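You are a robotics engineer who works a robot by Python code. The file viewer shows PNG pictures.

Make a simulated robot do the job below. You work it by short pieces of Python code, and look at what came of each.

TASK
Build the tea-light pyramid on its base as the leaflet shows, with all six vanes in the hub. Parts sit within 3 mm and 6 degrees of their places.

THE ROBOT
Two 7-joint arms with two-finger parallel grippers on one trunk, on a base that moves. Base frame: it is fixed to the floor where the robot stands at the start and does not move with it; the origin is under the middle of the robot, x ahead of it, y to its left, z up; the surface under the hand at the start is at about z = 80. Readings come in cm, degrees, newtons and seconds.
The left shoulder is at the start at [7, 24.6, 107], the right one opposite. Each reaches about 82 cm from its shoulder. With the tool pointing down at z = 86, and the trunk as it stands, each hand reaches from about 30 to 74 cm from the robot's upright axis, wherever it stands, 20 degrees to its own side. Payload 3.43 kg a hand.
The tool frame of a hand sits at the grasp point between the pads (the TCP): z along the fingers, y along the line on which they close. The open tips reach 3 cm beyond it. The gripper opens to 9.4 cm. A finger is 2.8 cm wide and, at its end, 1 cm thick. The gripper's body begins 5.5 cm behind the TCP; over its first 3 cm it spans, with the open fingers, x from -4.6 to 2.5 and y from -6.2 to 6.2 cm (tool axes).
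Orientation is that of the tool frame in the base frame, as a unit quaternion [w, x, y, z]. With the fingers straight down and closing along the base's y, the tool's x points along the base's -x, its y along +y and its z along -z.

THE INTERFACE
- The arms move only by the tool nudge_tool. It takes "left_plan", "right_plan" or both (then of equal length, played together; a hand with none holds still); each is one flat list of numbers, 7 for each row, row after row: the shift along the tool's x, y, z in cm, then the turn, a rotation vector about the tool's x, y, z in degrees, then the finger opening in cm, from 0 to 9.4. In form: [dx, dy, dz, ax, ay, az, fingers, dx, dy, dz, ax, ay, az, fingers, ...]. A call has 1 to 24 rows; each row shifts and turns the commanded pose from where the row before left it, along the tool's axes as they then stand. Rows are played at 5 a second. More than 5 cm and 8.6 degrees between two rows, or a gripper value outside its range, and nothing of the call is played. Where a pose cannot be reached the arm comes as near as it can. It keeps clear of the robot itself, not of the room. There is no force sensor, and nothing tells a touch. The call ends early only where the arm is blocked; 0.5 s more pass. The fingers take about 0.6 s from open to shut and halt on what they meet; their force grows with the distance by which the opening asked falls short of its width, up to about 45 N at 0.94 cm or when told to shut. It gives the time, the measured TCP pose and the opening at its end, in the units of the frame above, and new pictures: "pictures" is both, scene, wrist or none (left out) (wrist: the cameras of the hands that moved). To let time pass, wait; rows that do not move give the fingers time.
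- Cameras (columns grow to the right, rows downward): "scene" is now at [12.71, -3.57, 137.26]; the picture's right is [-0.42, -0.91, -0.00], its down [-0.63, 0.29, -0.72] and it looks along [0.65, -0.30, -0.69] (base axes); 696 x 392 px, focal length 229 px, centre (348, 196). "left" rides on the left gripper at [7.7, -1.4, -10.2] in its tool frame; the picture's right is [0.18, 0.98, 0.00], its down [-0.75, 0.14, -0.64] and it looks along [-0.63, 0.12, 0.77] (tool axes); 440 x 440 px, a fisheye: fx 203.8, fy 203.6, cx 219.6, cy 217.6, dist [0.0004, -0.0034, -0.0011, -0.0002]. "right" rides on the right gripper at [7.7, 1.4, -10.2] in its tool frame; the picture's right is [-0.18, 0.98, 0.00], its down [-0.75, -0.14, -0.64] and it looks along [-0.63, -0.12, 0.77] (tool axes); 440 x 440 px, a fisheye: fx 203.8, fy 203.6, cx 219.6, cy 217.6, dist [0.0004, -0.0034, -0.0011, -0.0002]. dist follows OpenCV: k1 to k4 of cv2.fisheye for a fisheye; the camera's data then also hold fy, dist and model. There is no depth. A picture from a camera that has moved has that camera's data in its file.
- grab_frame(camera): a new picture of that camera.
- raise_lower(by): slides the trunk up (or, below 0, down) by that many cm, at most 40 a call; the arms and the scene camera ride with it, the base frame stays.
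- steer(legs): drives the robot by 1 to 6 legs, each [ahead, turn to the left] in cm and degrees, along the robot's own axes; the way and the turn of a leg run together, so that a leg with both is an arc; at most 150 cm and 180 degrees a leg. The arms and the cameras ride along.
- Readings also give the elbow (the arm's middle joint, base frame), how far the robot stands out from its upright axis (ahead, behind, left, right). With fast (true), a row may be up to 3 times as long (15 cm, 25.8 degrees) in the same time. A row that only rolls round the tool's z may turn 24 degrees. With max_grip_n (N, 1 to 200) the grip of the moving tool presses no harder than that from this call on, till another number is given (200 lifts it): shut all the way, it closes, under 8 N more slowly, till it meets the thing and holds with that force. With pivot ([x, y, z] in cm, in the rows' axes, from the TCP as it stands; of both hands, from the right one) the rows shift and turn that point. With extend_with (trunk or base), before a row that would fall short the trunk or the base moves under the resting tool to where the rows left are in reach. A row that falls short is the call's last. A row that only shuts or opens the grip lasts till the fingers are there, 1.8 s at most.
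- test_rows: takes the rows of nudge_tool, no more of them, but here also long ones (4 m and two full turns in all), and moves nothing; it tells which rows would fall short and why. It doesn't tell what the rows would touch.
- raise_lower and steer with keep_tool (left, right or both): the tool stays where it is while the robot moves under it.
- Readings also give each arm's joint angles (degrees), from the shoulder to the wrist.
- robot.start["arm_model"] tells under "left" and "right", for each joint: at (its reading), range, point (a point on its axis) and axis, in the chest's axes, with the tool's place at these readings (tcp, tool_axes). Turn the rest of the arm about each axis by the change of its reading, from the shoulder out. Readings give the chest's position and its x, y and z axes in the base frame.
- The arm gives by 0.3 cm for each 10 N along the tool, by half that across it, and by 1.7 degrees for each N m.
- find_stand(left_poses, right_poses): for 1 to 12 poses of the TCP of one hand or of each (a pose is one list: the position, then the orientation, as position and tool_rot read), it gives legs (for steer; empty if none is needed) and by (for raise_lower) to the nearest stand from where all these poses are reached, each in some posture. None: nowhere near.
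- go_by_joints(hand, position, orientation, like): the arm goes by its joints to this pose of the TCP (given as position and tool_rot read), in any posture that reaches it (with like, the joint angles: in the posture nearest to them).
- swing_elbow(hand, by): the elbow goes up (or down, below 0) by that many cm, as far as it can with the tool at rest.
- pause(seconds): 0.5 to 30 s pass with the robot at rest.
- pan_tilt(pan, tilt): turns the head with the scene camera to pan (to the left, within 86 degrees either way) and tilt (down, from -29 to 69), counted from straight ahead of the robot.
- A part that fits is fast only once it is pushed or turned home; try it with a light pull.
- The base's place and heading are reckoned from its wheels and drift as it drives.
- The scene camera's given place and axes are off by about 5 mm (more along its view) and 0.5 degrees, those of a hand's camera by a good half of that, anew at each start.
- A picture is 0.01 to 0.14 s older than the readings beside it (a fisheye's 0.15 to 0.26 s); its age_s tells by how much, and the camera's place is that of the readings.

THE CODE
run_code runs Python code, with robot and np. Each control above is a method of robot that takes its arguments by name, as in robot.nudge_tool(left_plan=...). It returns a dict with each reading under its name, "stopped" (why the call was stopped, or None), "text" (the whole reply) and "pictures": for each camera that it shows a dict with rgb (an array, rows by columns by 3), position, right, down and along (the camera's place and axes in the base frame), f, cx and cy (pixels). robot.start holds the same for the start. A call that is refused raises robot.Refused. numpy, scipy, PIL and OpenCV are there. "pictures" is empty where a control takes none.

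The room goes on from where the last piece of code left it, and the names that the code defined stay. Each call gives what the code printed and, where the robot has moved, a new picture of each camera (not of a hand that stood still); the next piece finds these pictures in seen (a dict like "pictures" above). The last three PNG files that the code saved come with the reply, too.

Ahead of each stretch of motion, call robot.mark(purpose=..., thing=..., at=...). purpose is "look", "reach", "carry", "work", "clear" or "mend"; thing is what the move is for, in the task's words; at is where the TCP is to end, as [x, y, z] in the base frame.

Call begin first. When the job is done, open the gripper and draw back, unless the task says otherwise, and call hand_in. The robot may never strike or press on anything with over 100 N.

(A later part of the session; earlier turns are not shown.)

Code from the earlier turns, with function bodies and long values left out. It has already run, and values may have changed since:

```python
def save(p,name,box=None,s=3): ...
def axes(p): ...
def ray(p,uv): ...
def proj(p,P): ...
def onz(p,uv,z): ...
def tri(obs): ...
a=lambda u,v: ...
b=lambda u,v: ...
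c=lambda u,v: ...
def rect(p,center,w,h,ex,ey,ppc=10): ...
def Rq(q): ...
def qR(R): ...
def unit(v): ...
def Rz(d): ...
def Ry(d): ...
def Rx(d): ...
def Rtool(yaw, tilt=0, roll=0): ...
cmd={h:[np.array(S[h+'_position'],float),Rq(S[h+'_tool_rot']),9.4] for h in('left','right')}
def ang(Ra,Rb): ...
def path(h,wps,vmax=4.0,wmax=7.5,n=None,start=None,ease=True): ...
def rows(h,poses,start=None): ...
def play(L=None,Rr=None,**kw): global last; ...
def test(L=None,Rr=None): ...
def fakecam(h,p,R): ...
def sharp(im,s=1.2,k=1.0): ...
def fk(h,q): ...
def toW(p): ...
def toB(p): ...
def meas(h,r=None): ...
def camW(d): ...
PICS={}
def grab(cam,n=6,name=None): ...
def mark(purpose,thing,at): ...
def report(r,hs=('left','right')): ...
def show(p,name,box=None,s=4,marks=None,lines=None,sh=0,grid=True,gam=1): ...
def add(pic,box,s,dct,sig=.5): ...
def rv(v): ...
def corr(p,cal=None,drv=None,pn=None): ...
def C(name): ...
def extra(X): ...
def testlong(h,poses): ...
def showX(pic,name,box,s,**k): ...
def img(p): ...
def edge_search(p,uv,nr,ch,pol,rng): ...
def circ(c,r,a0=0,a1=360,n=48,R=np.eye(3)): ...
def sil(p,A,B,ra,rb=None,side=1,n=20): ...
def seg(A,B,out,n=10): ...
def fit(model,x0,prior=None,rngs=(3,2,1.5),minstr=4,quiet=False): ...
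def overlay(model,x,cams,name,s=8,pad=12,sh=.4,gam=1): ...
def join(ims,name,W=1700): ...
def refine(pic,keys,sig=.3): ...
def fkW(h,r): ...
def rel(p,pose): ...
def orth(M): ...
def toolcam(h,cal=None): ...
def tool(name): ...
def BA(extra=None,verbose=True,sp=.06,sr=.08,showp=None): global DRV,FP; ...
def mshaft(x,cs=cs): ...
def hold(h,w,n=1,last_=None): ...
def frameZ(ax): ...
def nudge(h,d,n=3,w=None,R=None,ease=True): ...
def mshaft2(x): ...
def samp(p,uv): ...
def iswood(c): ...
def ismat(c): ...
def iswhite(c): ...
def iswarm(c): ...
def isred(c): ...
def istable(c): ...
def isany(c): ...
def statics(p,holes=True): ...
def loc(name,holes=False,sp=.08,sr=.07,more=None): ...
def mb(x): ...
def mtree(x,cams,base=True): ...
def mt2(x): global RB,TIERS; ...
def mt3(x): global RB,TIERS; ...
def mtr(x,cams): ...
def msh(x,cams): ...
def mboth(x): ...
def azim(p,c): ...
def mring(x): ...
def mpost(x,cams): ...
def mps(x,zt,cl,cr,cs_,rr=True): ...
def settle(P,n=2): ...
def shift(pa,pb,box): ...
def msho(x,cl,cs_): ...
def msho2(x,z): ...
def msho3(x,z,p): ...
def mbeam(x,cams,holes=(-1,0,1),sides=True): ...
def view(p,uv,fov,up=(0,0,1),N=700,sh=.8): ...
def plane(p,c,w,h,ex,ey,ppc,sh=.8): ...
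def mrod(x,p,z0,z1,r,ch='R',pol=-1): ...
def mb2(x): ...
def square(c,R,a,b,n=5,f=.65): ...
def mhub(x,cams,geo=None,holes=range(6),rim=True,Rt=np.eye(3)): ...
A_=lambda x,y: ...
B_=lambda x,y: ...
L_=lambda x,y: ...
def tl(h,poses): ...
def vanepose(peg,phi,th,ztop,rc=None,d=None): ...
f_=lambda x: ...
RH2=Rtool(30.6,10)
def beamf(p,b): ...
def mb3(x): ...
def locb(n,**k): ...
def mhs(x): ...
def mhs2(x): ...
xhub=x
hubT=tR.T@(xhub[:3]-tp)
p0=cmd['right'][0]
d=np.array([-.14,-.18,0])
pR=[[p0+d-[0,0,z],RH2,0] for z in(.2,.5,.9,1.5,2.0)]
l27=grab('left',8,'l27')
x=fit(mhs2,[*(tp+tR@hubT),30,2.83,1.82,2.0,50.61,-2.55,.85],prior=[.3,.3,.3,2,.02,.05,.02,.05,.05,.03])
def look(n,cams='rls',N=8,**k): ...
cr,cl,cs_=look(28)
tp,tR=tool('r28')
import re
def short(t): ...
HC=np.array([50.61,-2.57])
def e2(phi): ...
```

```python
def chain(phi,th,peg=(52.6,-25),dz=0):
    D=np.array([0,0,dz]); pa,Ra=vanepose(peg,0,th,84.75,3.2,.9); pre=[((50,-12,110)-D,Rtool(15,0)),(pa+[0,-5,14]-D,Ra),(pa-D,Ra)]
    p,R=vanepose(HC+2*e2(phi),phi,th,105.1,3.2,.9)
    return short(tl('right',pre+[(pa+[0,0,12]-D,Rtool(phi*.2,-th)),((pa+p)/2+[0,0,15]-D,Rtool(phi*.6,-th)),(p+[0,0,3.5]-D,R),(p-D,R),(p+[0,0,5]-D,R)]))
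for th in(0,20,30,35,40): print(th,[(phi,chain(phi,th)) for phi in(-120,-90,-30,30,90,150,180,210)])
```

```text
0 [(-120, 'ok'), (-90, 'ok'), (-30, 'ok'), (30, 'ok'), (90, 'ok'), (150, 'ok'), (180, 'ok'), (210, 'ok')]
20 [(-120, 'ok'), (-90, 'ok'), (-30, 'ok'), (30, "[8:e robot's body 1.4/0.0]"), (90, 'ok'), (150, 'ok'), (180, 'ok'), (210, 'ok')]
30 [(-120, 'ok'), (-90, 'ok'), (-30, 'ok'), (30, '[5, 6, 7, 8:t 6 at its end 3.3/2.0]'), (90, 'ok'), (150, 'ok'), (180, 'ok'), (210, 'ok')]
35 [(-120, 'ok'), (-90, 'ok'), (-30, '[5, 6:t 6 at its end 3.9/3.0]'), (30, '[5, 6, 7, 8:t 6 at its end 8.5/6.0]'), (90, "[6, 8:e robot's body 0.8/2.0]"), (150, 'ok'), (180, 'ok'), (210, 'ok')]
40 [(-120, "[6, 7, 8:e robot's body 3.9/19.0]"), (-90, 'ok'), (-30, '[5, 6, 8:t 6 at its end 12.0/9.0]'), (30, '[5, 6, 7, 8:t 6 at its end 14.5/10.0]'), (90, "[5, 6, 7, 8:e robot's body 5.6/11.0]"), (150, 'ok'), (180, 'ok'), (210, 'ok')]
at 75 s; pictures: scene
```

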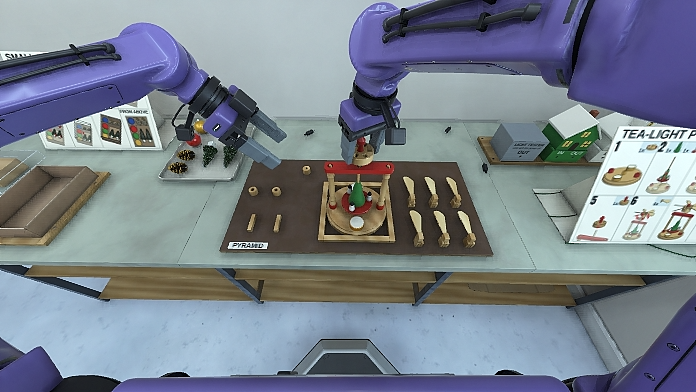

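```python
VG=dict(l0=-.52,l1=1.25,w=.6,h=1.4,w0=.5,w1=2.0,pz=.3,zb=-.65,s1=6.2)
def vparts(x,g=None):
    g=dict(VG,**(g or {})); c=np.array(x[:3]); R=Rz(x[3])@(Ry(x[4]) if len(x)>4 else np.eye(3)); T=lambda *v:c+R@np.array(v,float)
    top=[seg(T(g['l0'],-g['w']*.7,0),T(g['l0'],g['w']*.7,0),R@[-1,0,0],7),seg(T(g['l1'],-g['w']*.7,0),T(g['l1'],g['w']*.7,0),R@[1,0,0],7)]
    top+=[seg(T(g['l0']+.15,s*g['w'],0),T(g['l1']-.15,s*g['w'],0),R@[0,s,0],9) for s in(1,-1)]
    wa=g['w0']+(g['w1']-g['w0'])*.8/g['s1']; wb=g['w0']+(g['w1']-g['w0'])*5.5/g['s1']
    bl=[seg(T(g['l1']+.8,s*wa,g['zb']+s*wa*g['pz']),T(g['l1']+5.5,s*wb,g['zb']+s*wb*g['pz']),R@[0,s,s*g['pz']],16) for s in(1,-1)]
    return top,bl
def mvane(x,cams,g=None):
    top,bl=vparts(x,g); out=[]
    for p in cams: out+=[(p,t,'R',0) for t in top]+[(p,t,'G',-1) for t in bl]
    return out
for n in('r15','r2','r26','l1'): pass
cA,cB,cC,cD=C('r15'),C('r2'),C('r27'),C('r22')
G_=lambda x:dict(l1=x[4],w=x[5],w0=x[6],w1=x[7],pz=x[8],zb=x[9])
f_=lambda x:mvane(x[:4],[cA,cB,cC],G_(x))
x=fit(f_,[40.58,-18.44,84.75,0,1.25,.6,.5,2.0,.3,-.7],rngs=(2.5,1.5,1.2)); overlay(f_,x,[cA,cB,cC],'a.png',s=7)
for n,uvs in dict(r22=[(247.5,19),(331,37)],r27=[(133,22),(90,28),(118,93),(88,92),(57,95)]).items(): print([onz(C(n),uv,84.75) for uv in uvs])
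```

```text
fit [40.573, -18.36, 84.717, -0.517, 1.248, 0.583, 0.567, 1.905, 0.465, -0.778] sd [0.009, 0.01, 0.012, 0.165, 0.012, 0.01, 0.018, 0.021, 0.013, 0.019] med res [0.02, 0.07, 0.39, 0.15, 0.5, 0.66, 0.11, 0.13, 0.41, 0.81, 0.6, 0.37, 0.13, 0.16, 0.09, 0.08, 0.15, 0.15]
[array([ 53.36, -31.5 ,  84.75]), array([ 53.52, -25.14,  84.75])]
[array([ 40.74, -17.51,  84.75]), array([ 41.84, -24.05,  84.75]), array([ 51.93, -17.51,  84.75]), array([ 52.33, -22.82,  84.75]), array([ 53.19, -29.25,  84.75])]
at 75 s; pictures: a.png
```

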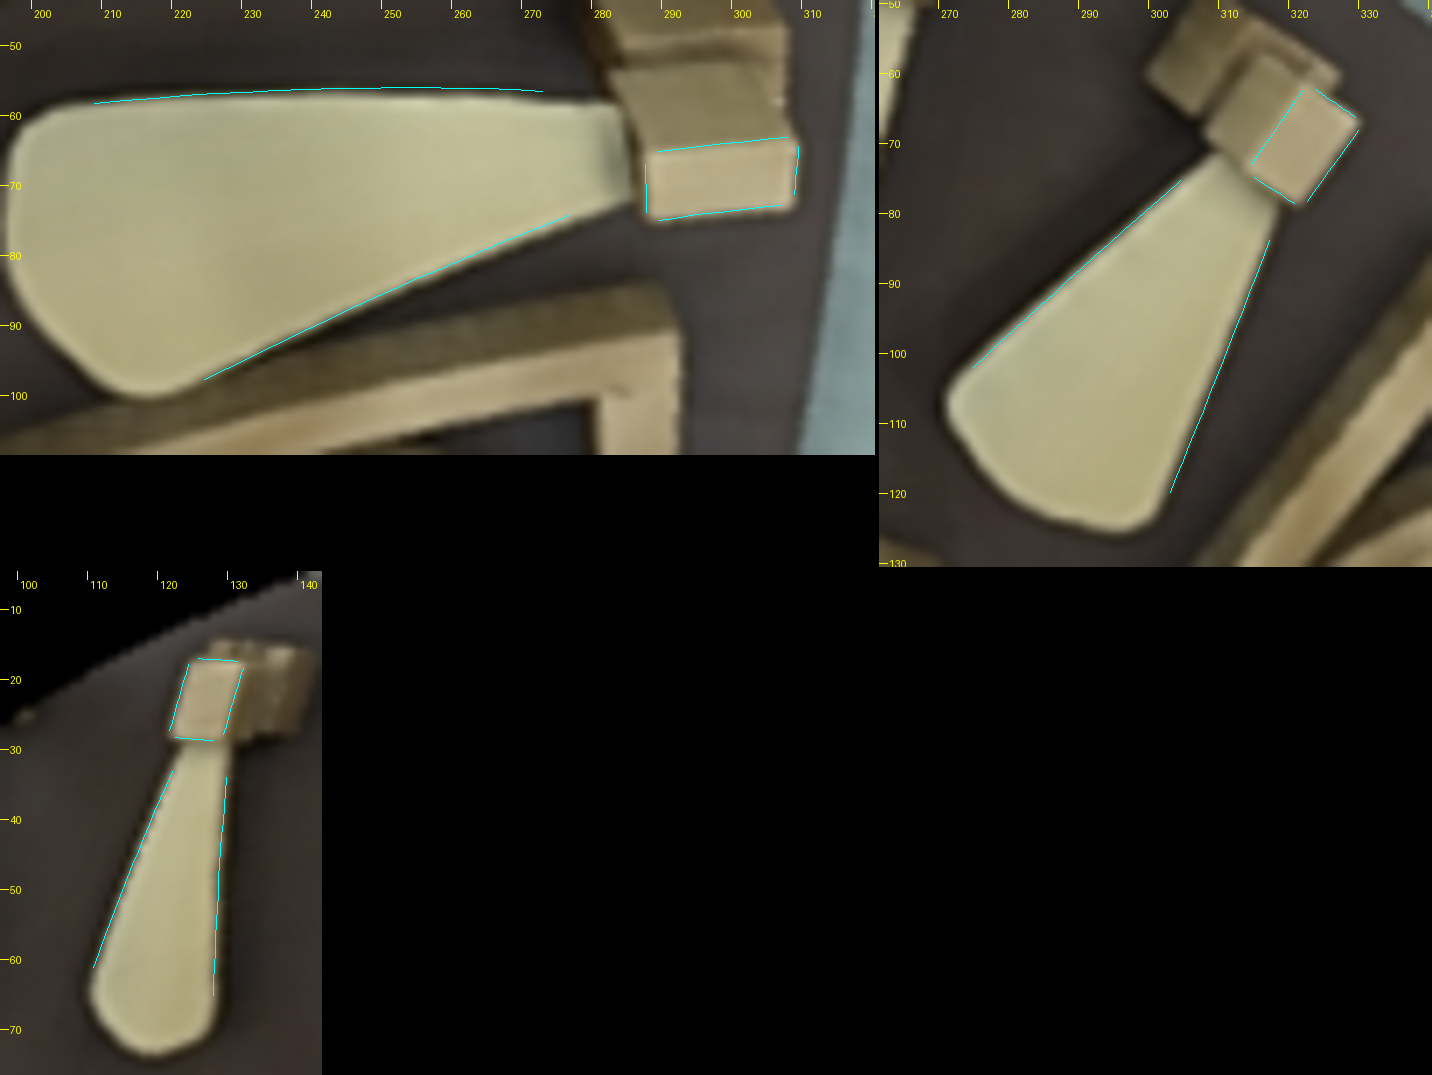

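```python
VG.update(w=.59,w0=.54,w1=1.92,pz=.46,zb=-.77)
VP={}
vis={0:['r15','r2','r27','l1'],1:['r2','r27','l1'],2:['l1','s1','r0'],3:['r15','r2','r27','l1'],4:['r15','r2','r22','r27'],5:['r2','r22','r27']}
ims=[]
for i,(vx,vy) in enumerate([(40.58,-18.4),(40.58,-24.95),(40.58,-31.5),(53.05,-18.5),(53.05,-25.05),(53.0,-31.55)]):
    cams=[C(n) for n in vis[i]]; f_=lambda x:mvane(x,cams)
    VP[i]=fit(f_,[vx,vy,84.72,0],prior=[.3,.3,.05,2],rngs=(2.5,1.5,1.2),quiet=True); print(i,VP[i])
def vanepose(peg,phi,th,ztop,rc=3.3,d=.87):
    R=Rtool(phi,-th); e=np.r_[e2(phi),0]
    corner=np.array([peg[0],peg[1],ztop-d])+e*(rc-2.0)
    return corner-R@np.array([-1.33,0,3]),R
p0=cmd['right'][0]; p1=p0+[0,0,.4]
pv,Rv=vanepose(VP[0][:2],VP[0][3],12,84.72,3.35,1.1); print(pv)
hov=pv+[0,0,2.5]
wr=[(p1+[0,0,5.8],RH2,7),((46,-12,110.5),Rtool(18,2),4.5),(pv+[0,-.3,12],Rtool(2,-11),3),(hov,Rv,2.6)]
pR=path('right',wr,vmax=4,start=[p1,RH2,7]); print(np.array([q[0] for q in pR]))
print(tl('right',[(q[0],q[1]) for q in pR]))
```

```text
0 [ 40.57 -18.38  84.73  -0.55]
1 [ 40.53 -24.91  84.66  -0.24]
2 [ 40.57 -31.45  84.68  -0.16]
3 [ 53.03 -18.45  84.76  -0.61]
4 [ 53.1  -24.97  84.61  -0.34]
5 [ 53.05 -31.46  84.61  -0.44]
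[ 41.24 -18.38  86.83]
[[ 50.07  -2.95 108.69]
 [ 50.07  -2.95 111.5 ]
 [ 49.21  -5.01 111.35]
 [ 47.36  -9.24 110.95]
 [ 45.74 -12.44 110.34]
 [ 44.21 -14.76 108.45]
 [ 42.68 -16.84 105.28]
 [ 41.57 -18.28 101.61]
 [ 41.24 -18.68  98.16]
 [ 41.24 -18.66  94.72]
 [ 41.24 -18.51  91.04]
 [ 41.24 -18.38  89.33]]
every row is in reach
at 75 s; pictures: scene
```

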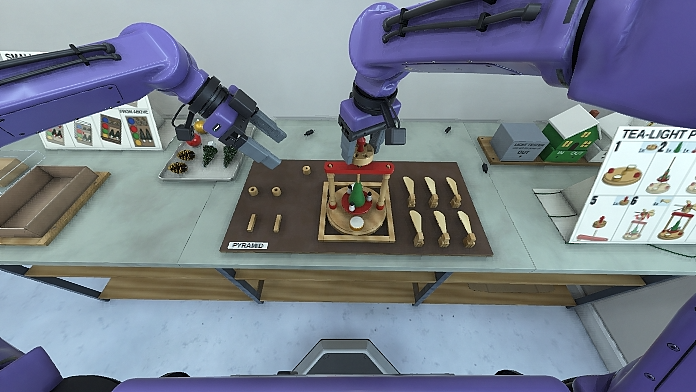

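```python
mark('clear','hub',p1+[0,0,5.8])
r=play(Rr=[[p1,RH2,0],[p1,RH2,7.0]])
OFFR=np.array([0,.12,-.1]); g=pv-OFFR
wr=[(p1+[0,0,5.8],RH2,7),((46,-12,110.5),Rtool(18,2),4.5),(g+[0,-.2,12],Rtool(2,-11),3),(g+[0,0,2],Rv,2.6),(g,Rv,2.5)]
pR=path('right',wr,vmax=4)
mark('reach','first vane',g)
r=play(Rr=settle(pR))
cr,cl,cs_=look(29); tp,tR=tool('r29'); print(tp-cmd['right'][0])
f_=lambda x:mvane(x,[cr])[:4]
x=fit(f_,VP[0],prior=[.2,.2,.03,.5],rngs=(2.5,1.5,1.2)); overlay(lambda x:mvane(x,[cr]),x,[cr],'a.png',s=7,pad=40)
print('want',vanepose(x[:2],x[3],12,x[2],3.35,1.1)[0]-tp)
join([show(cs_,None,(335,125,385,180),12),show(cl,None,(180,180,235,250),10,sh=.5)],'b.png')
```

```text
right pos [ 50.07  -2.94 105.71] err [0.01 0.01 0.01] rot err [-0.32  0.19  0.02] w 7.1 q [162.8, -8.0, 24.8, 91.9, 19.7, -69.9, 15.2] elb [ 18.26 -19.18 133.48]
t 75.7 stopped None chest [  0.32   0.09 107.01]
right pos [ 41.17 -18.25  86.97] err [-0.07  0.26  0.04] rot err [-0.04 -0.13  0.23] w 2.52 q [149.5, 8.9, 14.2, 116.2, -1.8, -56.9, 38.4] elb [ 24.56 -27.98 130.17]
t 78.7 stopped None chest [  0.31   0.16 106.91]
loc r29 [ 0.07  0.01  0.07 -0.    0.13 -0.02] [(36, 0.27), (2, -0.31), (2, -0.49), (14, -0.21), (11, -0.12), (3, -0.79)]
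loc l29 [ 0.01  0.01 -0.13  0.05 -0.15  0.06] [(31, -0.14), (34, 0.11), (1, -0.06), (17, -0.15), (24, -0.1), (3, -0.19), (12, -0.23), (24, -0.04), (30, 0.19), (30, 0.25), (5, 0.67), (15, 0.11)]
loc s29 [ 0.09  0.05 -0.06  0.03  0.02 -0.04] [(33, 0.05), (4, 0.12), (24, 0.09), (17, -0.06), (24, 0.05), (23, -0.01), (9, -0.34), (30, -0.24), (21, -0.11), (30, -0.07), (16, 0.36), (16, 0.29)]
[0.   0.24 0.06]
fit [40.576, -18.518, 84.729, 3.878] sd [0.015, 0.012, 0.03, 1.072] med res [0.15, 0.86, 0.31, 0.1]
want [-0.   -0.21 -0.15]
at 79 s; pictures: scene, right, a.png, b.png
```

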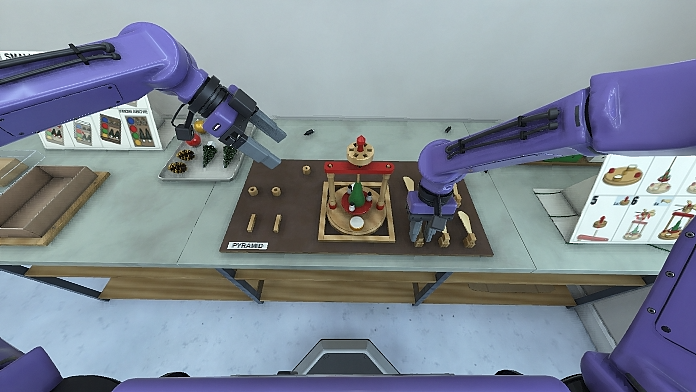

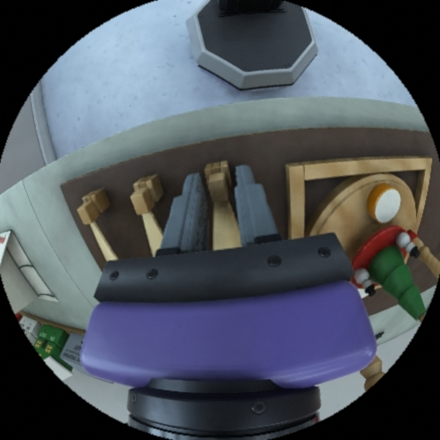

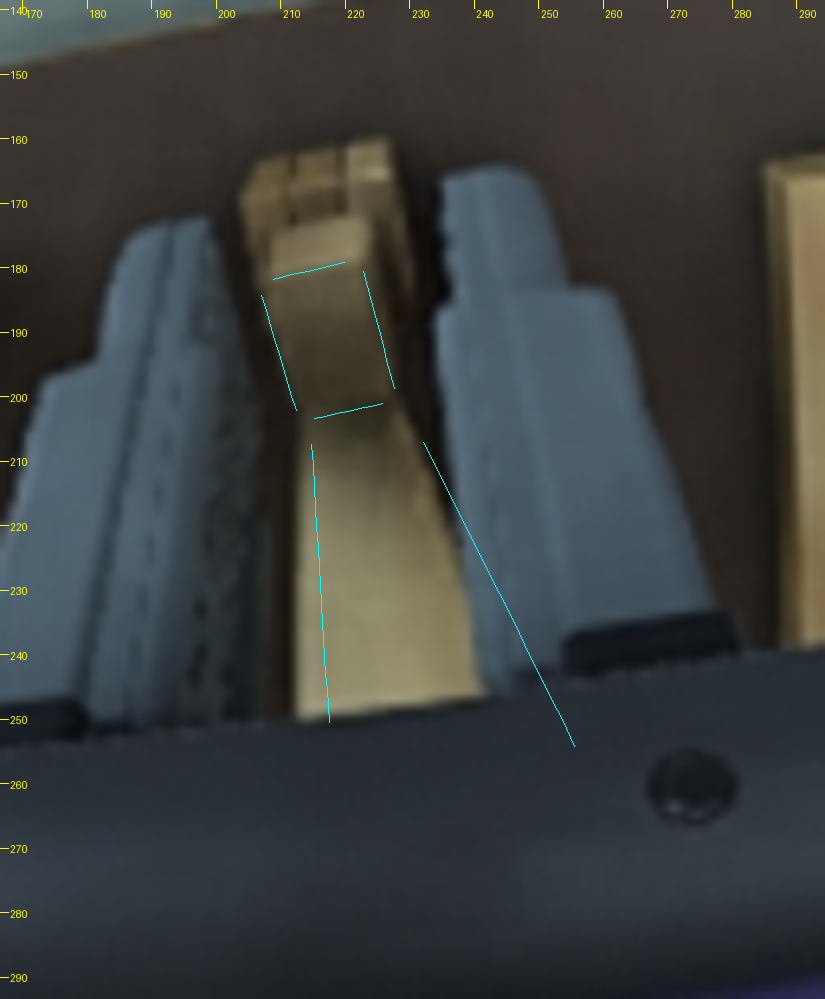

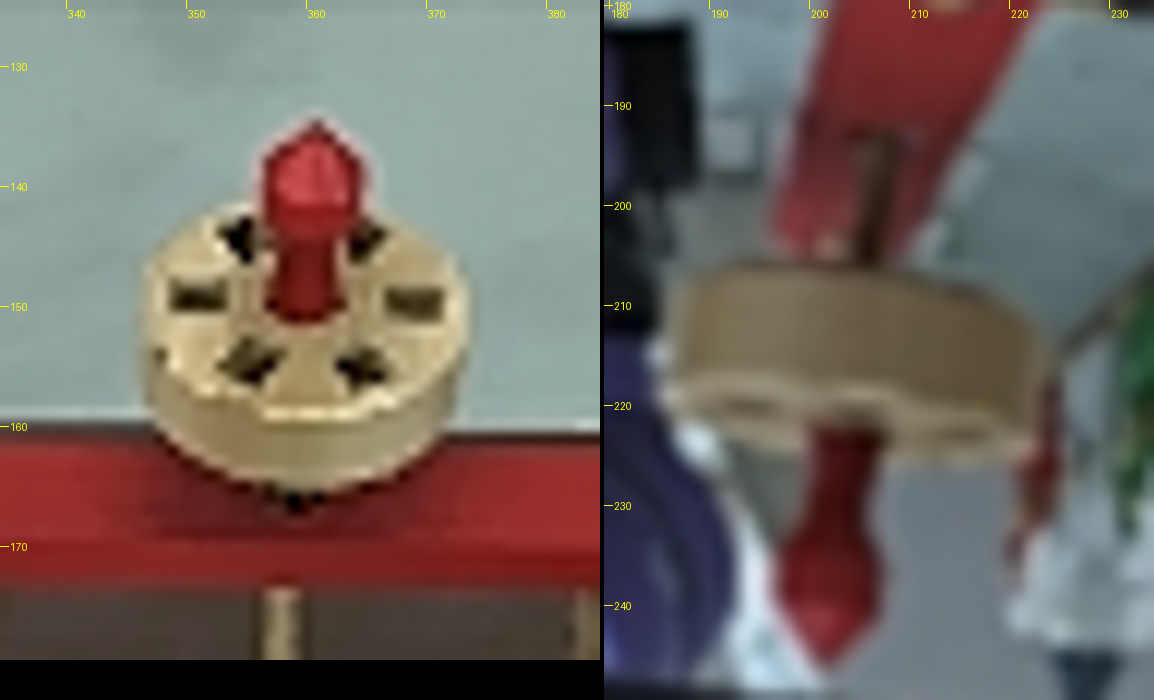

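```python
def mv_near(x,p,yaw,z):
    top,bl=vparts([x[0],x[1],z,yaw]); cut=lambda t,n:tuple(a[:n] for a in t)
    return [(p,top[0],'R',0),(p,top[1],'R',0),(p,top[2],'R',0),(p,top[3],'R',0),(p,cut(bl[0],4),'G',-1),(p,cut(bl[1],9),'G',-1)]
f_=lambda x:mv_near(x,cr,VP[0][3],84.72)
x=fit(f_,VP[0][:2],prior=[.2,.2],rngs=(2.5,1.5,1.2)); overlay(f_,x,[cr],'a.png',s=9,pad=20,gam=.7)
want=vanepose(x[:2],VP[0][3],12,84.72,3.35,1.1)[0]-tp; print('want',want)
```

```text
fit [40.566, -18.488] sd [0.012, 0.01] med res [0.12, -1.0, 0.89, 0.4, 0.79, 0.07]
want [-0.01 -0.23 -0.16]
at 79 s; pictures: a.png
```

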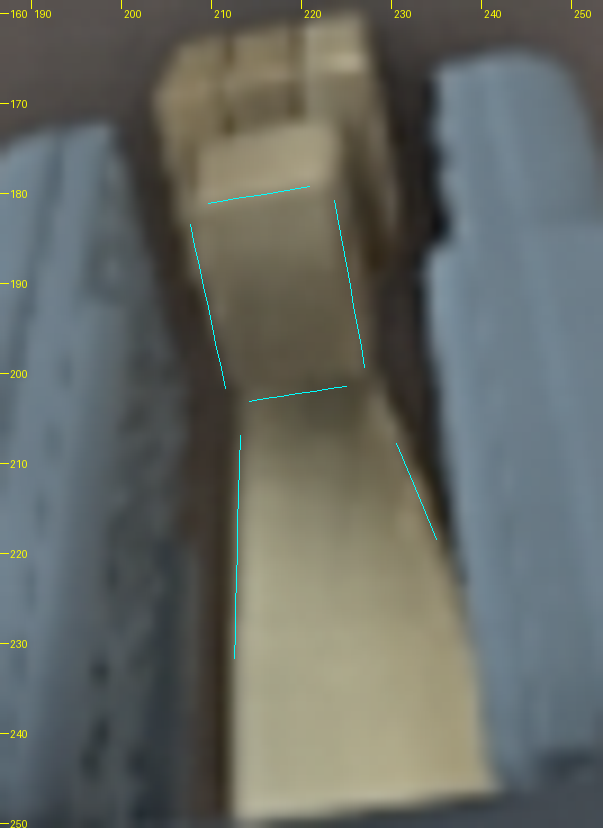

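```python
pR=nudge('right',[0,-.19,-.15],1,w=2.0); pR+=hold('right',0,1,pR[-1])
r=play(Rr=settle(pR,1),max_grip_n=28)
cr,=look(30,'r'); tp,tR=tool('r30'); print(tp-cmd['right'][0])
f_=lambda x:mv_near(x,cr,VP[0][3],84.72); overlay(f_,[40.566,-18.45],[cr],'a.png',s=8,pad=25,gam=.7)
vT=(tR.T@(np.array([40.566,-18.45,84.72])-tp),tR.T@Rz(VP[0][3])); print('vane in tool',vT[0])
def placepose(vT,peg,phi,ztop):
    R=Rz(phi)@vT[1].T; return np.array([peg[0],peg[1],ztop])-R@vT[0],R
def mhubS(x,p,holes=range(6)): return mhub([x[0],x[1],103.7,x[2]],[p],holes=holes,rim=True)
xh=fit(lambda x:mhubS(x,C('s29')),[50.61,-2.57,30]); 
pt,Rt=placepose(vT,HC+2*e2(xh[2]),xh[2],107.8); pt=pt-OFFR
p0,R0,_=cmd['right']
wr=[(p0+[0,0,4],R0,0),((42.5,-17.5,102),Rz(6)@R0,0),((48,-11,112.3),Rz(20)@R0,0),(pt+[0,-.5,3.2],Rt,0),(pt,Rt,0)]
pR=path('right',wr,vmax=4); print(np.array([q[0] for q in pR])); test(Rr=pR)
```

```text
right pos [ 41.29 -18.58  86.77] err [ 0.04  0.11 -0.01] rot err [-0.04 -0.13  0.23] w 1.12 q [149.6, 9.2, 13.9, 116.6, -2.1, -56.6, 38.1] elb [ 24.58 -28.18 130.4 ]
t 80.0 stopped None chest [  0.31   0.17 106.91]
loc r30 [ 0.08  0.    0.03  0.17  0.06 -0.03] [(36, 0.27), (4, 0.11), (1, -0.25), (12, -0.12), (11, -0.22), (4, -0.5)]
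[-0.09  0.14  0.07]
vane in tool [0.13 0.1  2.2 ]
fit [50.65, -2.59, 28.729] sd [0.016, 0.013, 0.496] med res [0.22, 0.38, 0.11, 0.12, 0.16, 0.14, 0.07, 0.3]
[[ 41.24 -18.69  89.08]
 [ 41.3  -18.64  92.92]
 [ 41.66 -18.31  96.83]
 [ 42.23 -17.76 100.57]
 [ 43.04 -16.95 104.06]
 [ 44.5  -15.35 107.76]
 [ 46.34 -13.19 110.84]
 [ 48.15 -10.78 112.35]
 [ 50.42  -7.09 112.86]
 [ 52.48  -3.26 113.17]
 [ 52.93  -1.71 112.25]
 [ 52.93  -1.53 110.03]]
every row is in reach
at 80 s; pictures: scene, right, a.png
```

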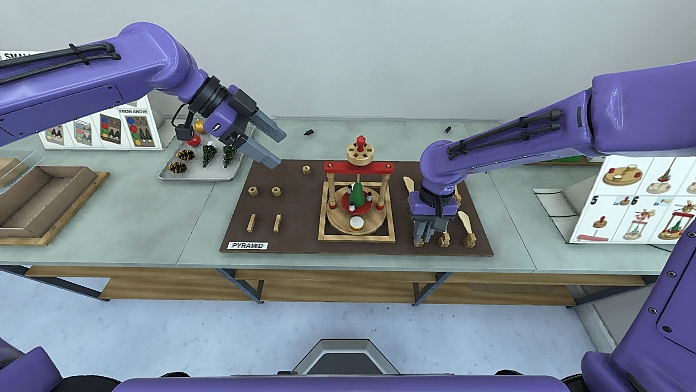

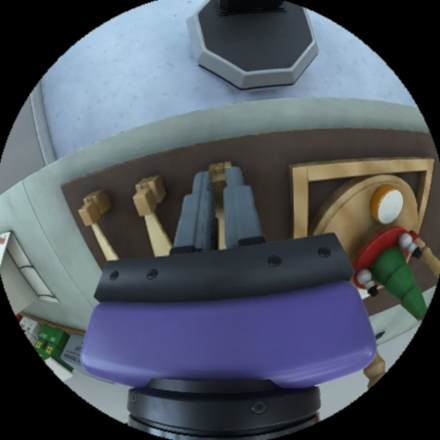

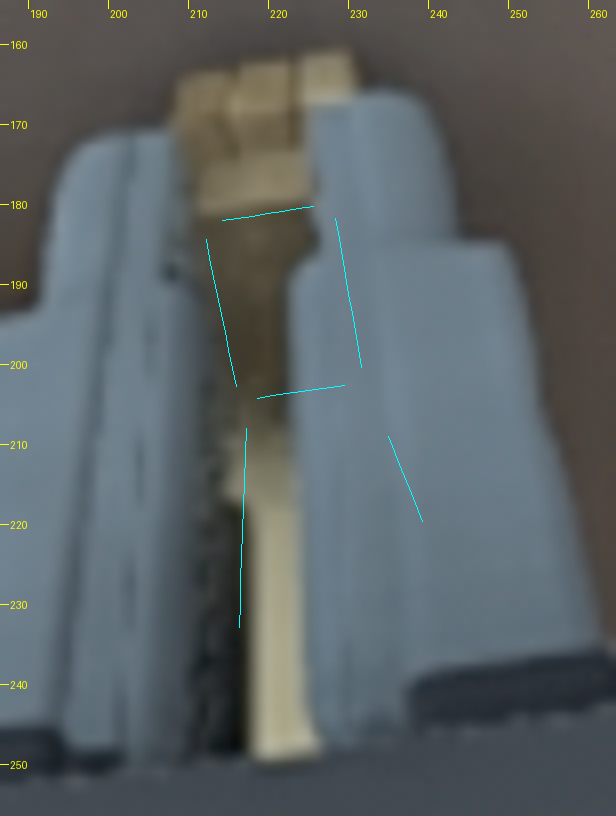

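```python
vT[0][1]=0
pt,Rt=placepose(vT,HC+2*e2(29.3),29.3,107.8); pt=pt-OFFR
wr=[(p0+[0,0,4],R0,0),((42.5,-17.5,102),Rz(6)@R0,0),((48,-11,112.3),Rz(20)@R0,0),(pt+[.1,-.4,3.2],Rt,0),(pt,Rt,0)]
pR=path('right',wr,vmax=4)
mark('carry','first vane',pt)
r=play(Rr=settle(pR))
cr,cl,cs_=look(31); tp,tR=tool('r31'); print(tp-cmd['right'][0])
def vanenow(n):
    tp,tR=tool(n); R=tR@vT[1]; return tp+tR@vT[0],R
vc,vR=vanenow('r31'); print(vc)
def boxl(c,R,x0,x1,w,z0,z1):
    T=lambda x,y,z:c+R@np.array([x,y,z]); L=[]
    for z in(z0,z1): L.append(np.array([T(x0,-w,z),T(x1,-w,z),T(x1,w,z),T(x0,w,z),T(x0,-w,z)]))
    for xx in(x0,x1):
        for y in(-w,w): L.append(np.array([T(xx,y,z0),T(xx,y,z1)]))
    return L
def vl(p,c,R,pl=1.5): return [proj(p,l) for l in boxl(c,R,-.52,1.25,.6,-1.4,0)+boxl(c,R,-.33,.33,.33,-1.4-pl,-1.4)]
def crop(p,P,half,s,**k):
    u,v=proj(p,P); return show(p,None,(u-half,v-half,u+half,v+half),s,**k)
P_=np.array([*HC+e2(30),105])
join([crop(cr,P_,50,6,sh=.5,gam=.8),crop(cs_,P_,25,12),crop(cl,P_,30,10,sh=.5,gam=.8),crop(cr,P_,50,6,sh=.5,gam=.8,lines=vl(cr,vc,vR)),crop(cs_,P_,25,12,lines=vl(cs_,vc,vR)),crop(cl,P_,30,10,sh=.5,gam=.8,lines=vl(cl,vc,vR))],'a.png',W=1850)
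```

```text
right pos [ 53.05  -1.26 110.04] err [0.18 0.16 0.01] rot err [-0.12  0.15 -0.03] w 1.11 q [139.1, -12.3, 30.8, 49.8, 33.9, -126.4, 47.2] elb [ 27.73 -16.72 126.33]
t 82.9 stopped None chest [  0.34   0.19 106.87]
loc r31 [-0.   -0.12  0.12 -0.01 -0.02 -0.02] [(13, -0.17), (24, 0.01), (18, -0.01), (11, 0.02), (16, 0.25), (26, -0.39), (30, 0.14), (14, -0.23), (22, -0.17), (13, 0.11), (13, 0.17), (16, 0.67), (16, 0.72)]
loc l31 [-0.03 -0.06 -0.09  0.05 -0.14  0.05] [(28, -0.26), (36, 0.14), (3, 0.02), (15, -0.16), (24, -0.03), (3, -0.26), (14, -0.42), (24, 0.05), (30, 0.14), (30, 0.19), (5, 0.84), (15, 0.09)]
loc s31 [ 0.07  0.05 -0.03 -0.    0.02 -0.03] [(34, 0.09), (2, 0.18), (24, 0.11), (16, -0.07), (24, 0.06), (30, -0.01), (15, -0.26), (30, -0.22), (21, -0.13), (30, -0.08), (16, 0.25), (16, 0.3)]
[0.07 0.12 0.24]
[ 52.42  -1.59 108.14]
at 83 s; pictures: scene, right, a.png
```

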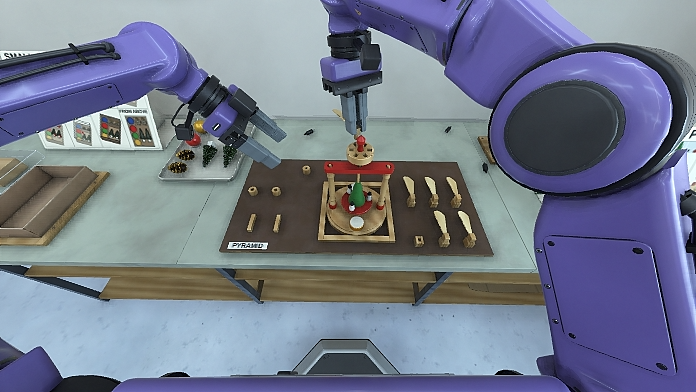

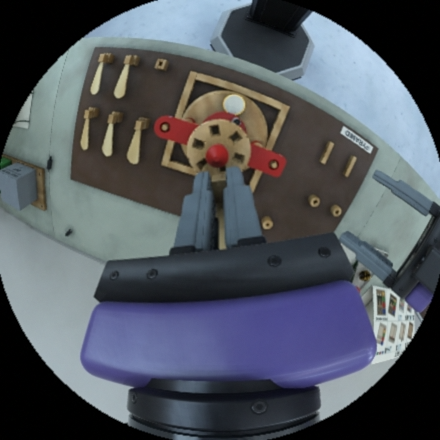

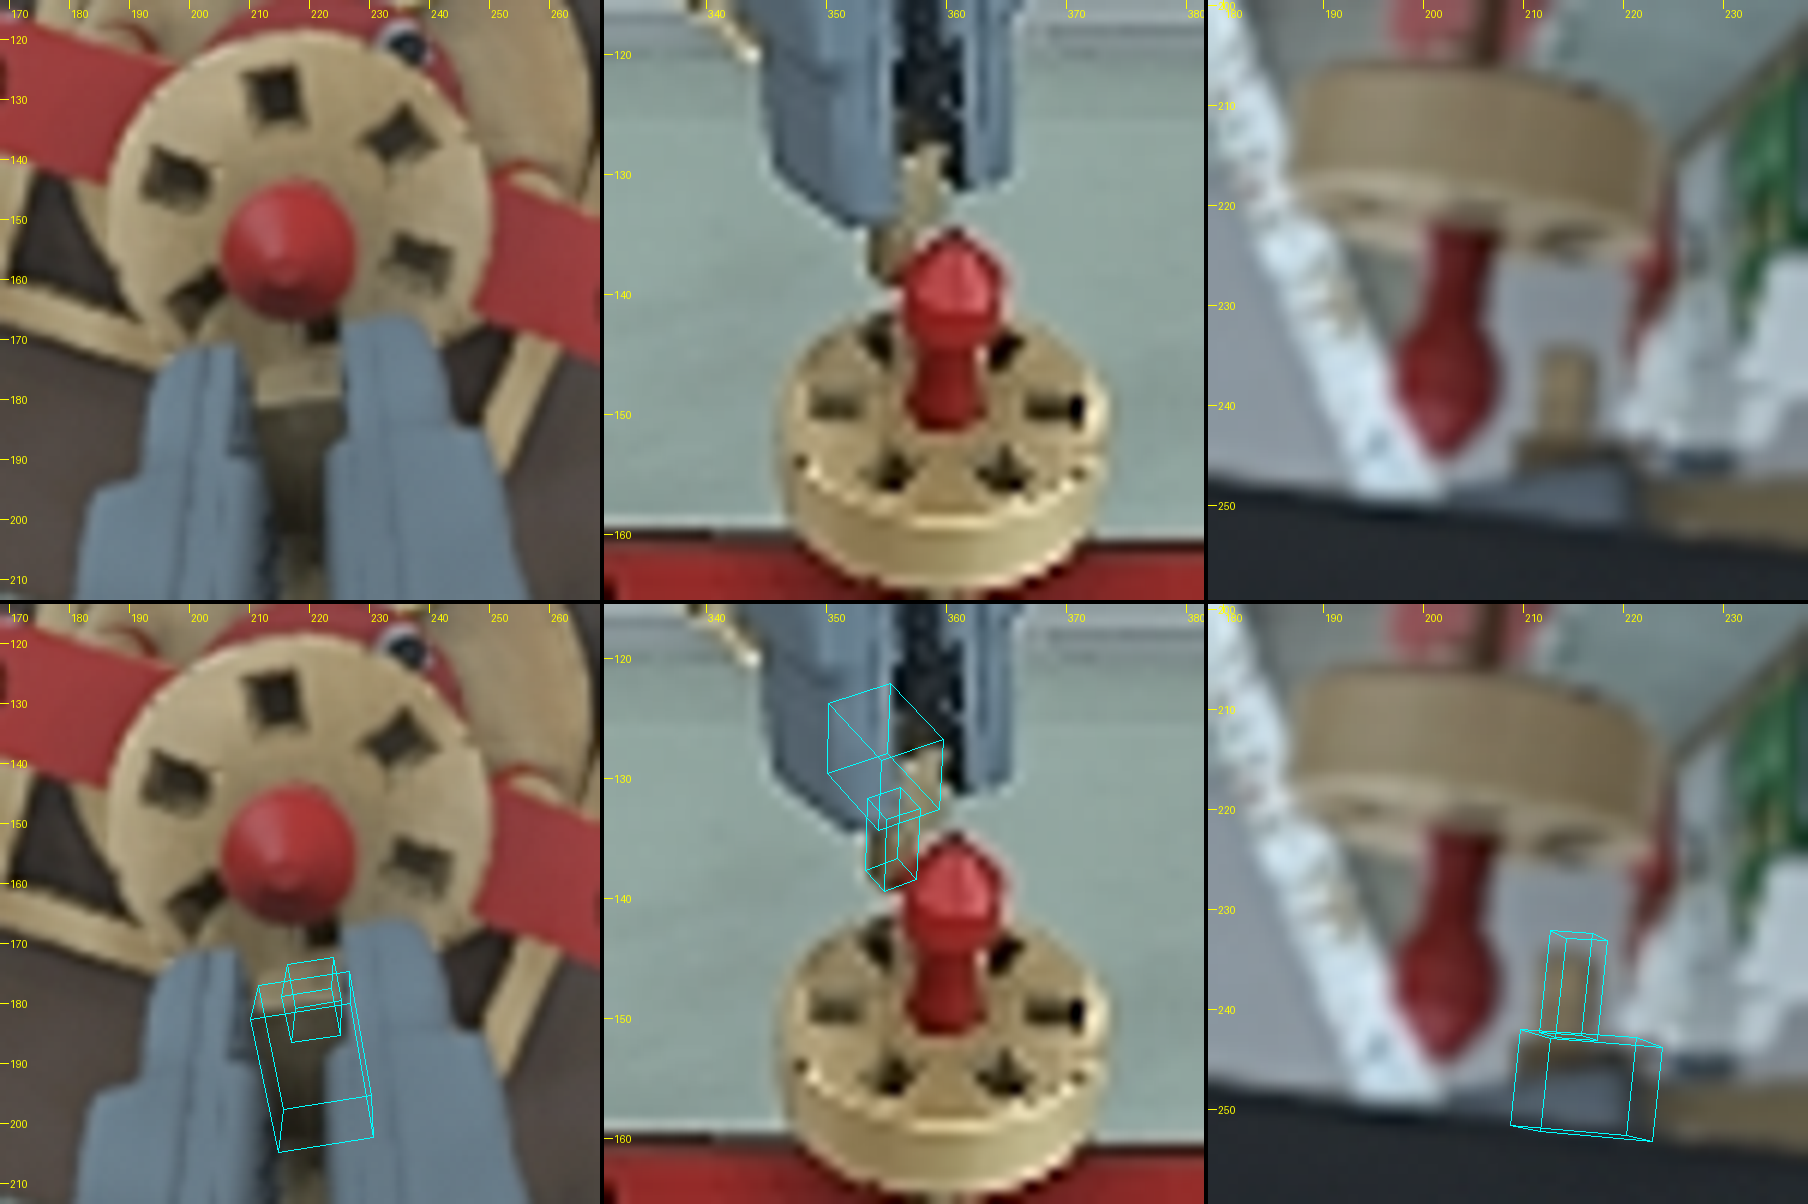

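```python
def boxsil(p,c,R,x0,x1,w,z0,z1,side,n=8):
    P=[c+R@np.array([xx,y,0]) for xx in(x0,x1) for y in(-w,w)]; v=c-np.array(p['position']); lat=unit(np.cross([0,0,1],v))*side
    k=np.argmax([(q-p['position'])@lat/np.linalg.norm((q-p['position'])[:2]) for q in P])
    return seg(P[k]+R@[0,0,z0],P[k]+R@[0,0,z1],lat,n)
def hubL(x,p):
    c=np.array([x[0],HC[1],x[1]]); a=azim(p,c)
    return [(p,sil(p,c-[0,0,1.6],c-[0,0,.3],x[2],side=s,n=10),'wood',-1) for s in(1,-1)]+[(p,circ(c-[0,0,1.9],x[2],a-60,a-15,10),'wood',-1),(p,circ(c-[0,0,1.9],x[2],a+20,a+60,10),'wood',-1)]+[(p,sil(p,c+[0,0,2.2],c+[0,0,2.7],x[3],side=s,n=5),'G',1) for s in(1,-1)]
xl=fit(lambda x:hubL(x,cl),[50.61,103.7,2.83,.85],prior=[.3,.2,.05,.05])
def pegL(x,p,c,R):
    c=np.array([x[0],c[1],x[1]])  # x[1]: peg tip z
    return [(p,boxsil(p,c,R,-x[2],x[2],x[2],.25,1.15,s),'B',1) for s in(1,-1)]+[(p,seg(c-[.2,0,0],c+[.2,0,0],[0,0,-1],5),'B',1)]
xp=fit(lambda x:pegL(x,cl,vc,vR),[vc[0],105.4,.32],prior=[.3,.3,.05]); 
overlay(lambda x:pegL(x,cl,vc,vR)+hubL(xl,cl),xp,[cl],'a.png',s=14)
print('left: peg-hub x',xp[0]-xl[0],'tip above hub',xp[1]-xl[1])
f_=lambda x:mhub([x[0],x[1],103.7,x[2]],[cr],dict(rh=x[3],a=x[4],R=x[5]),holes=(1,2,3,4),rim=False)+[(cr,circ([x[0],x[1],103.7-x[6]],x[5],x[2]+100,x[2]+260,40),'G',0)]
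xo=fit(f_,[50.61,-2.57,29.3,2.0,.43,2.83,.9],prior=[.3,.3,3,.05,.05,.05,1]); overlay(f_,xo,[cr],'b.png',s=10)
xs_=fit(lambda x:mhubS(x,cs_),[50.61,-2.57,30])
hole=xo[:2]+2*e2(xo[2]); print('own: hole',hole,'peg',vc[:2],'diff',vc[:2]-hole,'vane yaw',np.degrees(np.arctan2(vR[1,0],vR[0,0])),'expected x diff left',2*e2(xo[2])[0])
```

```text
fit [50.634, 103.89, 2.829, 0.809] sd [0.02, 0.018, 0.026, 0.022] med res [0.2, 1.85, 0.11, 0.21, 0.21, 0.26]
fit [52.352, 105.464, 0.353] sd [0.015, 0.023, 0.011] med res [0.14, 0.15, 0.06]
left: peg-hub x 1.7184950930865952 tip above hub 1.5740791092230921
fit [50.629, -2.538, 29.46, 1.996, 0.418, 2.927, 0.149] sd [0.008, 0.008, 0.219, 0.009, 0.005, 0.012, 0.133] med res [0.32, 0.12, 0.12, 0.13, 0.13]
fit [50.674, -2.572, 29.132] sd [0.018, 0.013, 0.512] med res [0.34, 0.4, 0.12, 0.16, 0.34, 0.1, 0.13, 0.25]
own: hole [52.37 -1.55] peg [52.42 -1.59] diff [ 0.05 -0.04] vane yaw 29.41230044037008 expected x diff left 1.741404624751028
at 83 s; pictures: a.png, b.png
```

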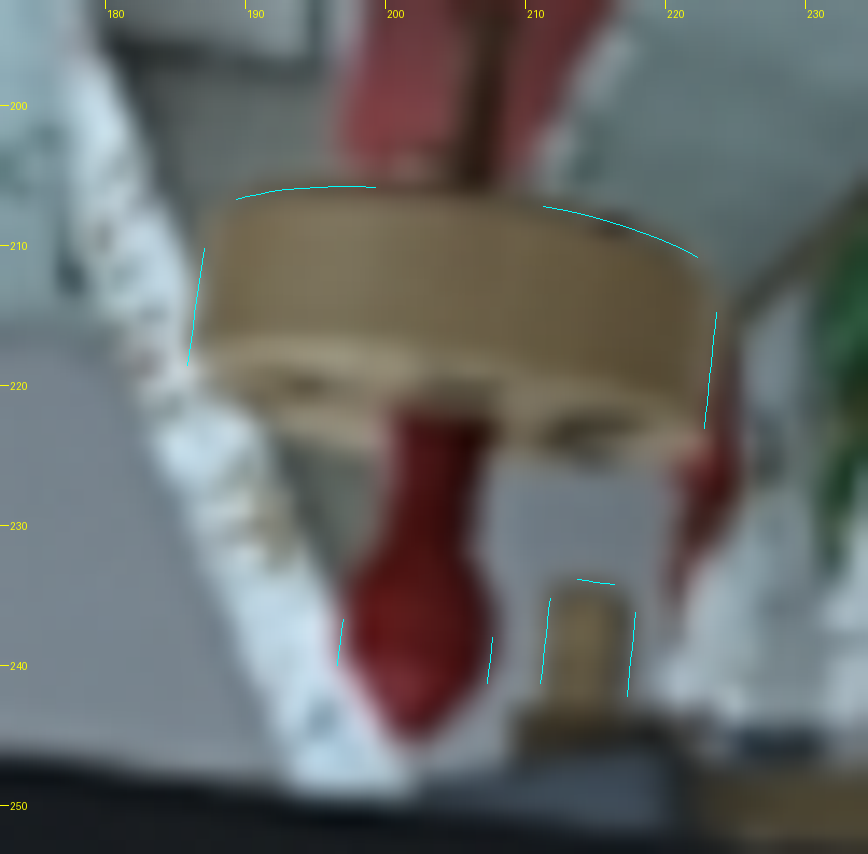

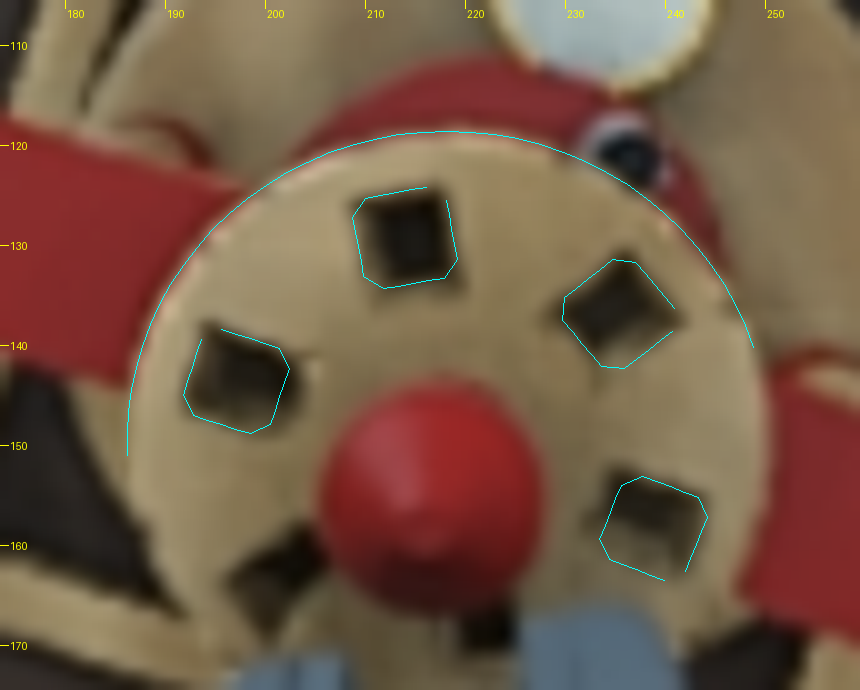

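```python
mark('work','first vane into the hub',cmd['right'][0]-[0,0,3.1])
r=play(Rr=settle(nudge('right',[-.01,.04,-1.4],3)))
cr,cl,cs_=look(32); tp,tR=tool('r32'); print(tp-cmd['right'][0])
vc,vR=vanenow('r32'); print(vc)
def ownhub(p,yaw0,holes,c0=HC):
    f_=lambda x:mhub([x[0],x[1],103.78,x[2]],[p],dict(a=.42),holes=holes,rim=False)+[(p,circ([x[0],x[1],103.7],x[3],x[2]+100,x[2]+260,40),'G',0)]
    return fit(f_,[*c0,yaw0,2.89],prior=[.3,.3,3,.05]),f_
xo,f_=ownhub(cr,29.4,(1,2,3,4)); hole=xo[:2]+2*e2(xo[2]); print('own diff',vc[:2]-hole)
P_=np.array([*HC+e2(30),104.5])
join([crop(cr,P_,50,6,sh=.5,gam=.8),crop(cs_,P_,25,12),crop(cl,P_,30,10,sh=.5,gam=.8)],'a.png',W=1850)
xp=fit(lambda x:pegL(x,cl,vc,vR)[:2],[vc[0],104.15,.35],prior=[.3,.01,.02]); xl=fit(lambda x:hubL(x,cl)[2:],[50.61,103.85,2.83,.81],prior=[.3,.2,.01,.03]); print(xp[0]-xl[0])
```

```text
right pos [ 53.04  -1.31 108.55] err [ 0.18  0.07 -0.08] rot err [ 0.03  0.09 -0.04] w 1.11 q [139.1, -12.1, 30.4, 52.6, 31.4, -121.9, 44.6] elb [ 27.53 -16.67 126.42]
t 84.0 stopped None chest [  0.32   0.18 106.87]
loc r32 [ 0.09  0.03  0.23 -0.03 -0.03 -0.05] [(11, -0.07), (24, -0.02), (18, 0.01), (9, -0.07), (17, 0.23), (26, -0.39), (30, 0.17), (14, -0.36), (22, -0.28), (13, 0.11), (13, 0.09), (16, 0.62), (14, 0.65)]
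loc l32 [ 0.   -0.04 -0.11  0.04 -0.13  0.07] [(26, -0.2), (36, 0.12), (3, 0.03), (13, -0.11), (24, -0.09), (3, -0.21), (13, -0.36), (24, -0.02), (30, 0.18), (30, 0.24), (4, 0.69), (15, 0.08)]
loc s32 [ 0.09  0.05 -0.04  0.    0.03 -0.03] [(34, 0.09), (2, 0.17), (24, 0.13), (17, -0.15), (24, 0.07), (30, -0.02), (15, -0.26), (29, -0.23), (21, -0.13), (30, -0.08), (16, 0.22), (16, 0.29)]
[0.13 0.13 0.05]
[ 52.47  -1.54 106.55]
fit [50.617, -2.541, 29.523, 2.924] sd [0.006, 0.006, 0.204, 0.007] med res [0.16, 0.17, 0.19, 0.2, 0.18]
own diff [0.11 0.01]
fit [52.362, 104.15, 0.346] sd [0.019, 0.01, 0.012] med res [0.17, 0.36]
fit [50.619, 103.887, 2.829, 0.806] sd [0.032, 0.014, 0.01, 0.027] med res [0.07, 0.13, 0.17, -1.0]
1.7425181684777087
at 84 s; pictures: scene, right, a.png
```

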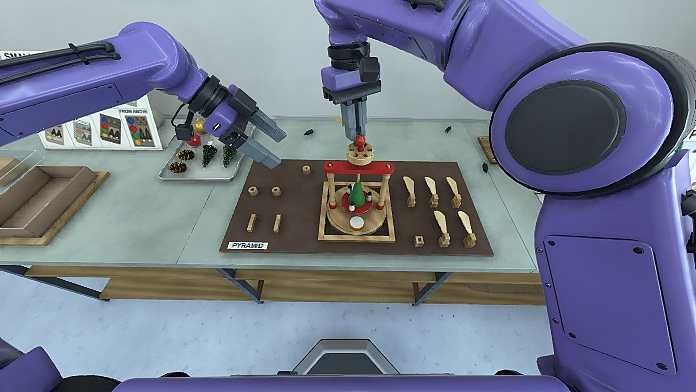

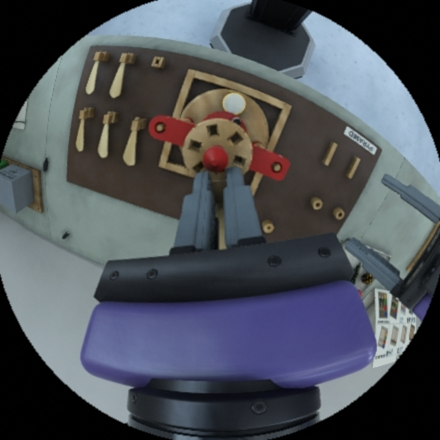

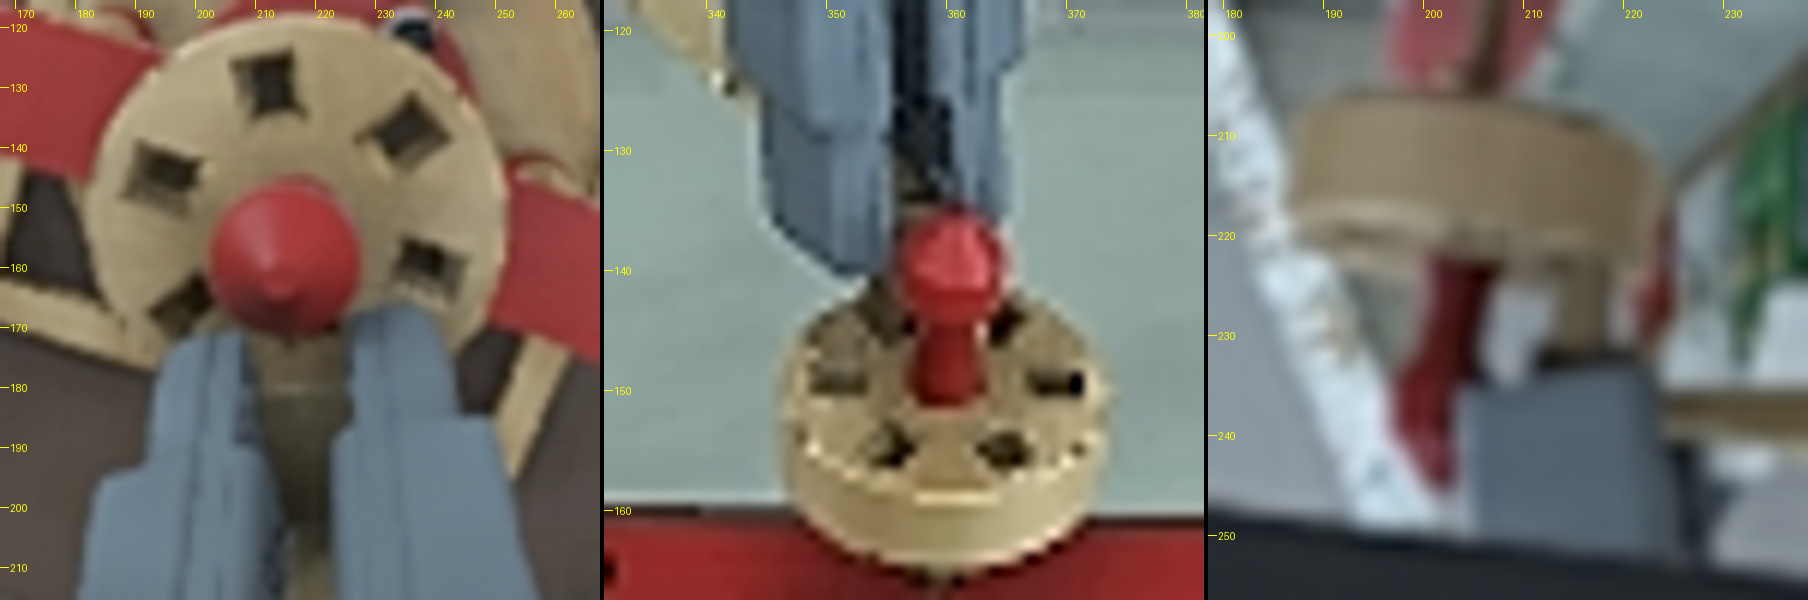

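```python
p0,R0,_=cmd['right']; d=np.array([-.05,0,0])
pR=[[p0+d-[0,0,z],R0,0] for z in(.15,.5,1.0,1.4,1.62)]
r=play(Rr=settle(pR))
cr,cl,cs_=look(33); tp,tR=tool('r33'); print(tp-cmd['right'][0])
vc,vR=vanenow('r33'); print(vc)
xo,f_=ownhub(cr,29.4,(1,2,3,4)); hole=xo[:2]+2*e2(xo[2]); print('own diff',vc[:2]-hole)
join([crop(cr,P_,50,6,sh=.5,gam=.8),crop(cs_,P_,25,12),crop(cl,P_,30,10,sh=.5,gam=.8)],'a.png',W=1850)
```

```text
right pos [ 52.89  -1.29 107.28] err [0.08 0.09 0.27] rot err [-0.06  0.05  0.09] w 1.12 q [139.3, -12.0, 30.0, 55.3, 29.5, -118.3, 42.7] elb [ 27.72 -16.86 126.61]
t 85.6 stopped None chest [  0.25   0.18 106.88]
loc r33 [ 0.08 -0.02  0.02 -0.09  0.17 -0.01] [(12, -0.11), (24, 0.06), (17, -0.05), (8, -0.24), (16, 0.2), (24, -0.47), (29, 0.2), (14, -0.17), (22, -0.39), (13, 0.07), (14, -0.03), (16, 0.62), (12, 0.46)]
loc l33 [ 0.01  0.03 -0.03  0.02  0.03  0.12] [(25, -0.19), (27, -0.01), (4, -0.05), (13, -0.12), (24, -0.19), (3, -0.37), (14, -0.29), (24, 0.03), (30, 0.17), (30, 0.17), (1, 0.29), (16, 0.16)]
loc s33 [ 0.1   0.05  0.04  0.03  0.07 -0.06] [(32, 0.13), (3, 0.23), (24, 0.08), (17, -0.08), (24, 0.05), (30, -0.06), (15, -0.23), (29, -0.32), (21, -0.1), (30, -0.14), (16, 0.27), (16, 0.22)]
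[0.06 0.13 0.34]
[ 52.34  -1.55 105.22]
fit [50.618, -2.49, 30.142, 2.942] sd [0.008, 0.008, 0.276, 0.01] med res [0.33, 0.37, 0.31, 0.26, 0.38]
own diff [-0.01 -0.06]
at 86 s; pictures: scene, right, a.png
```

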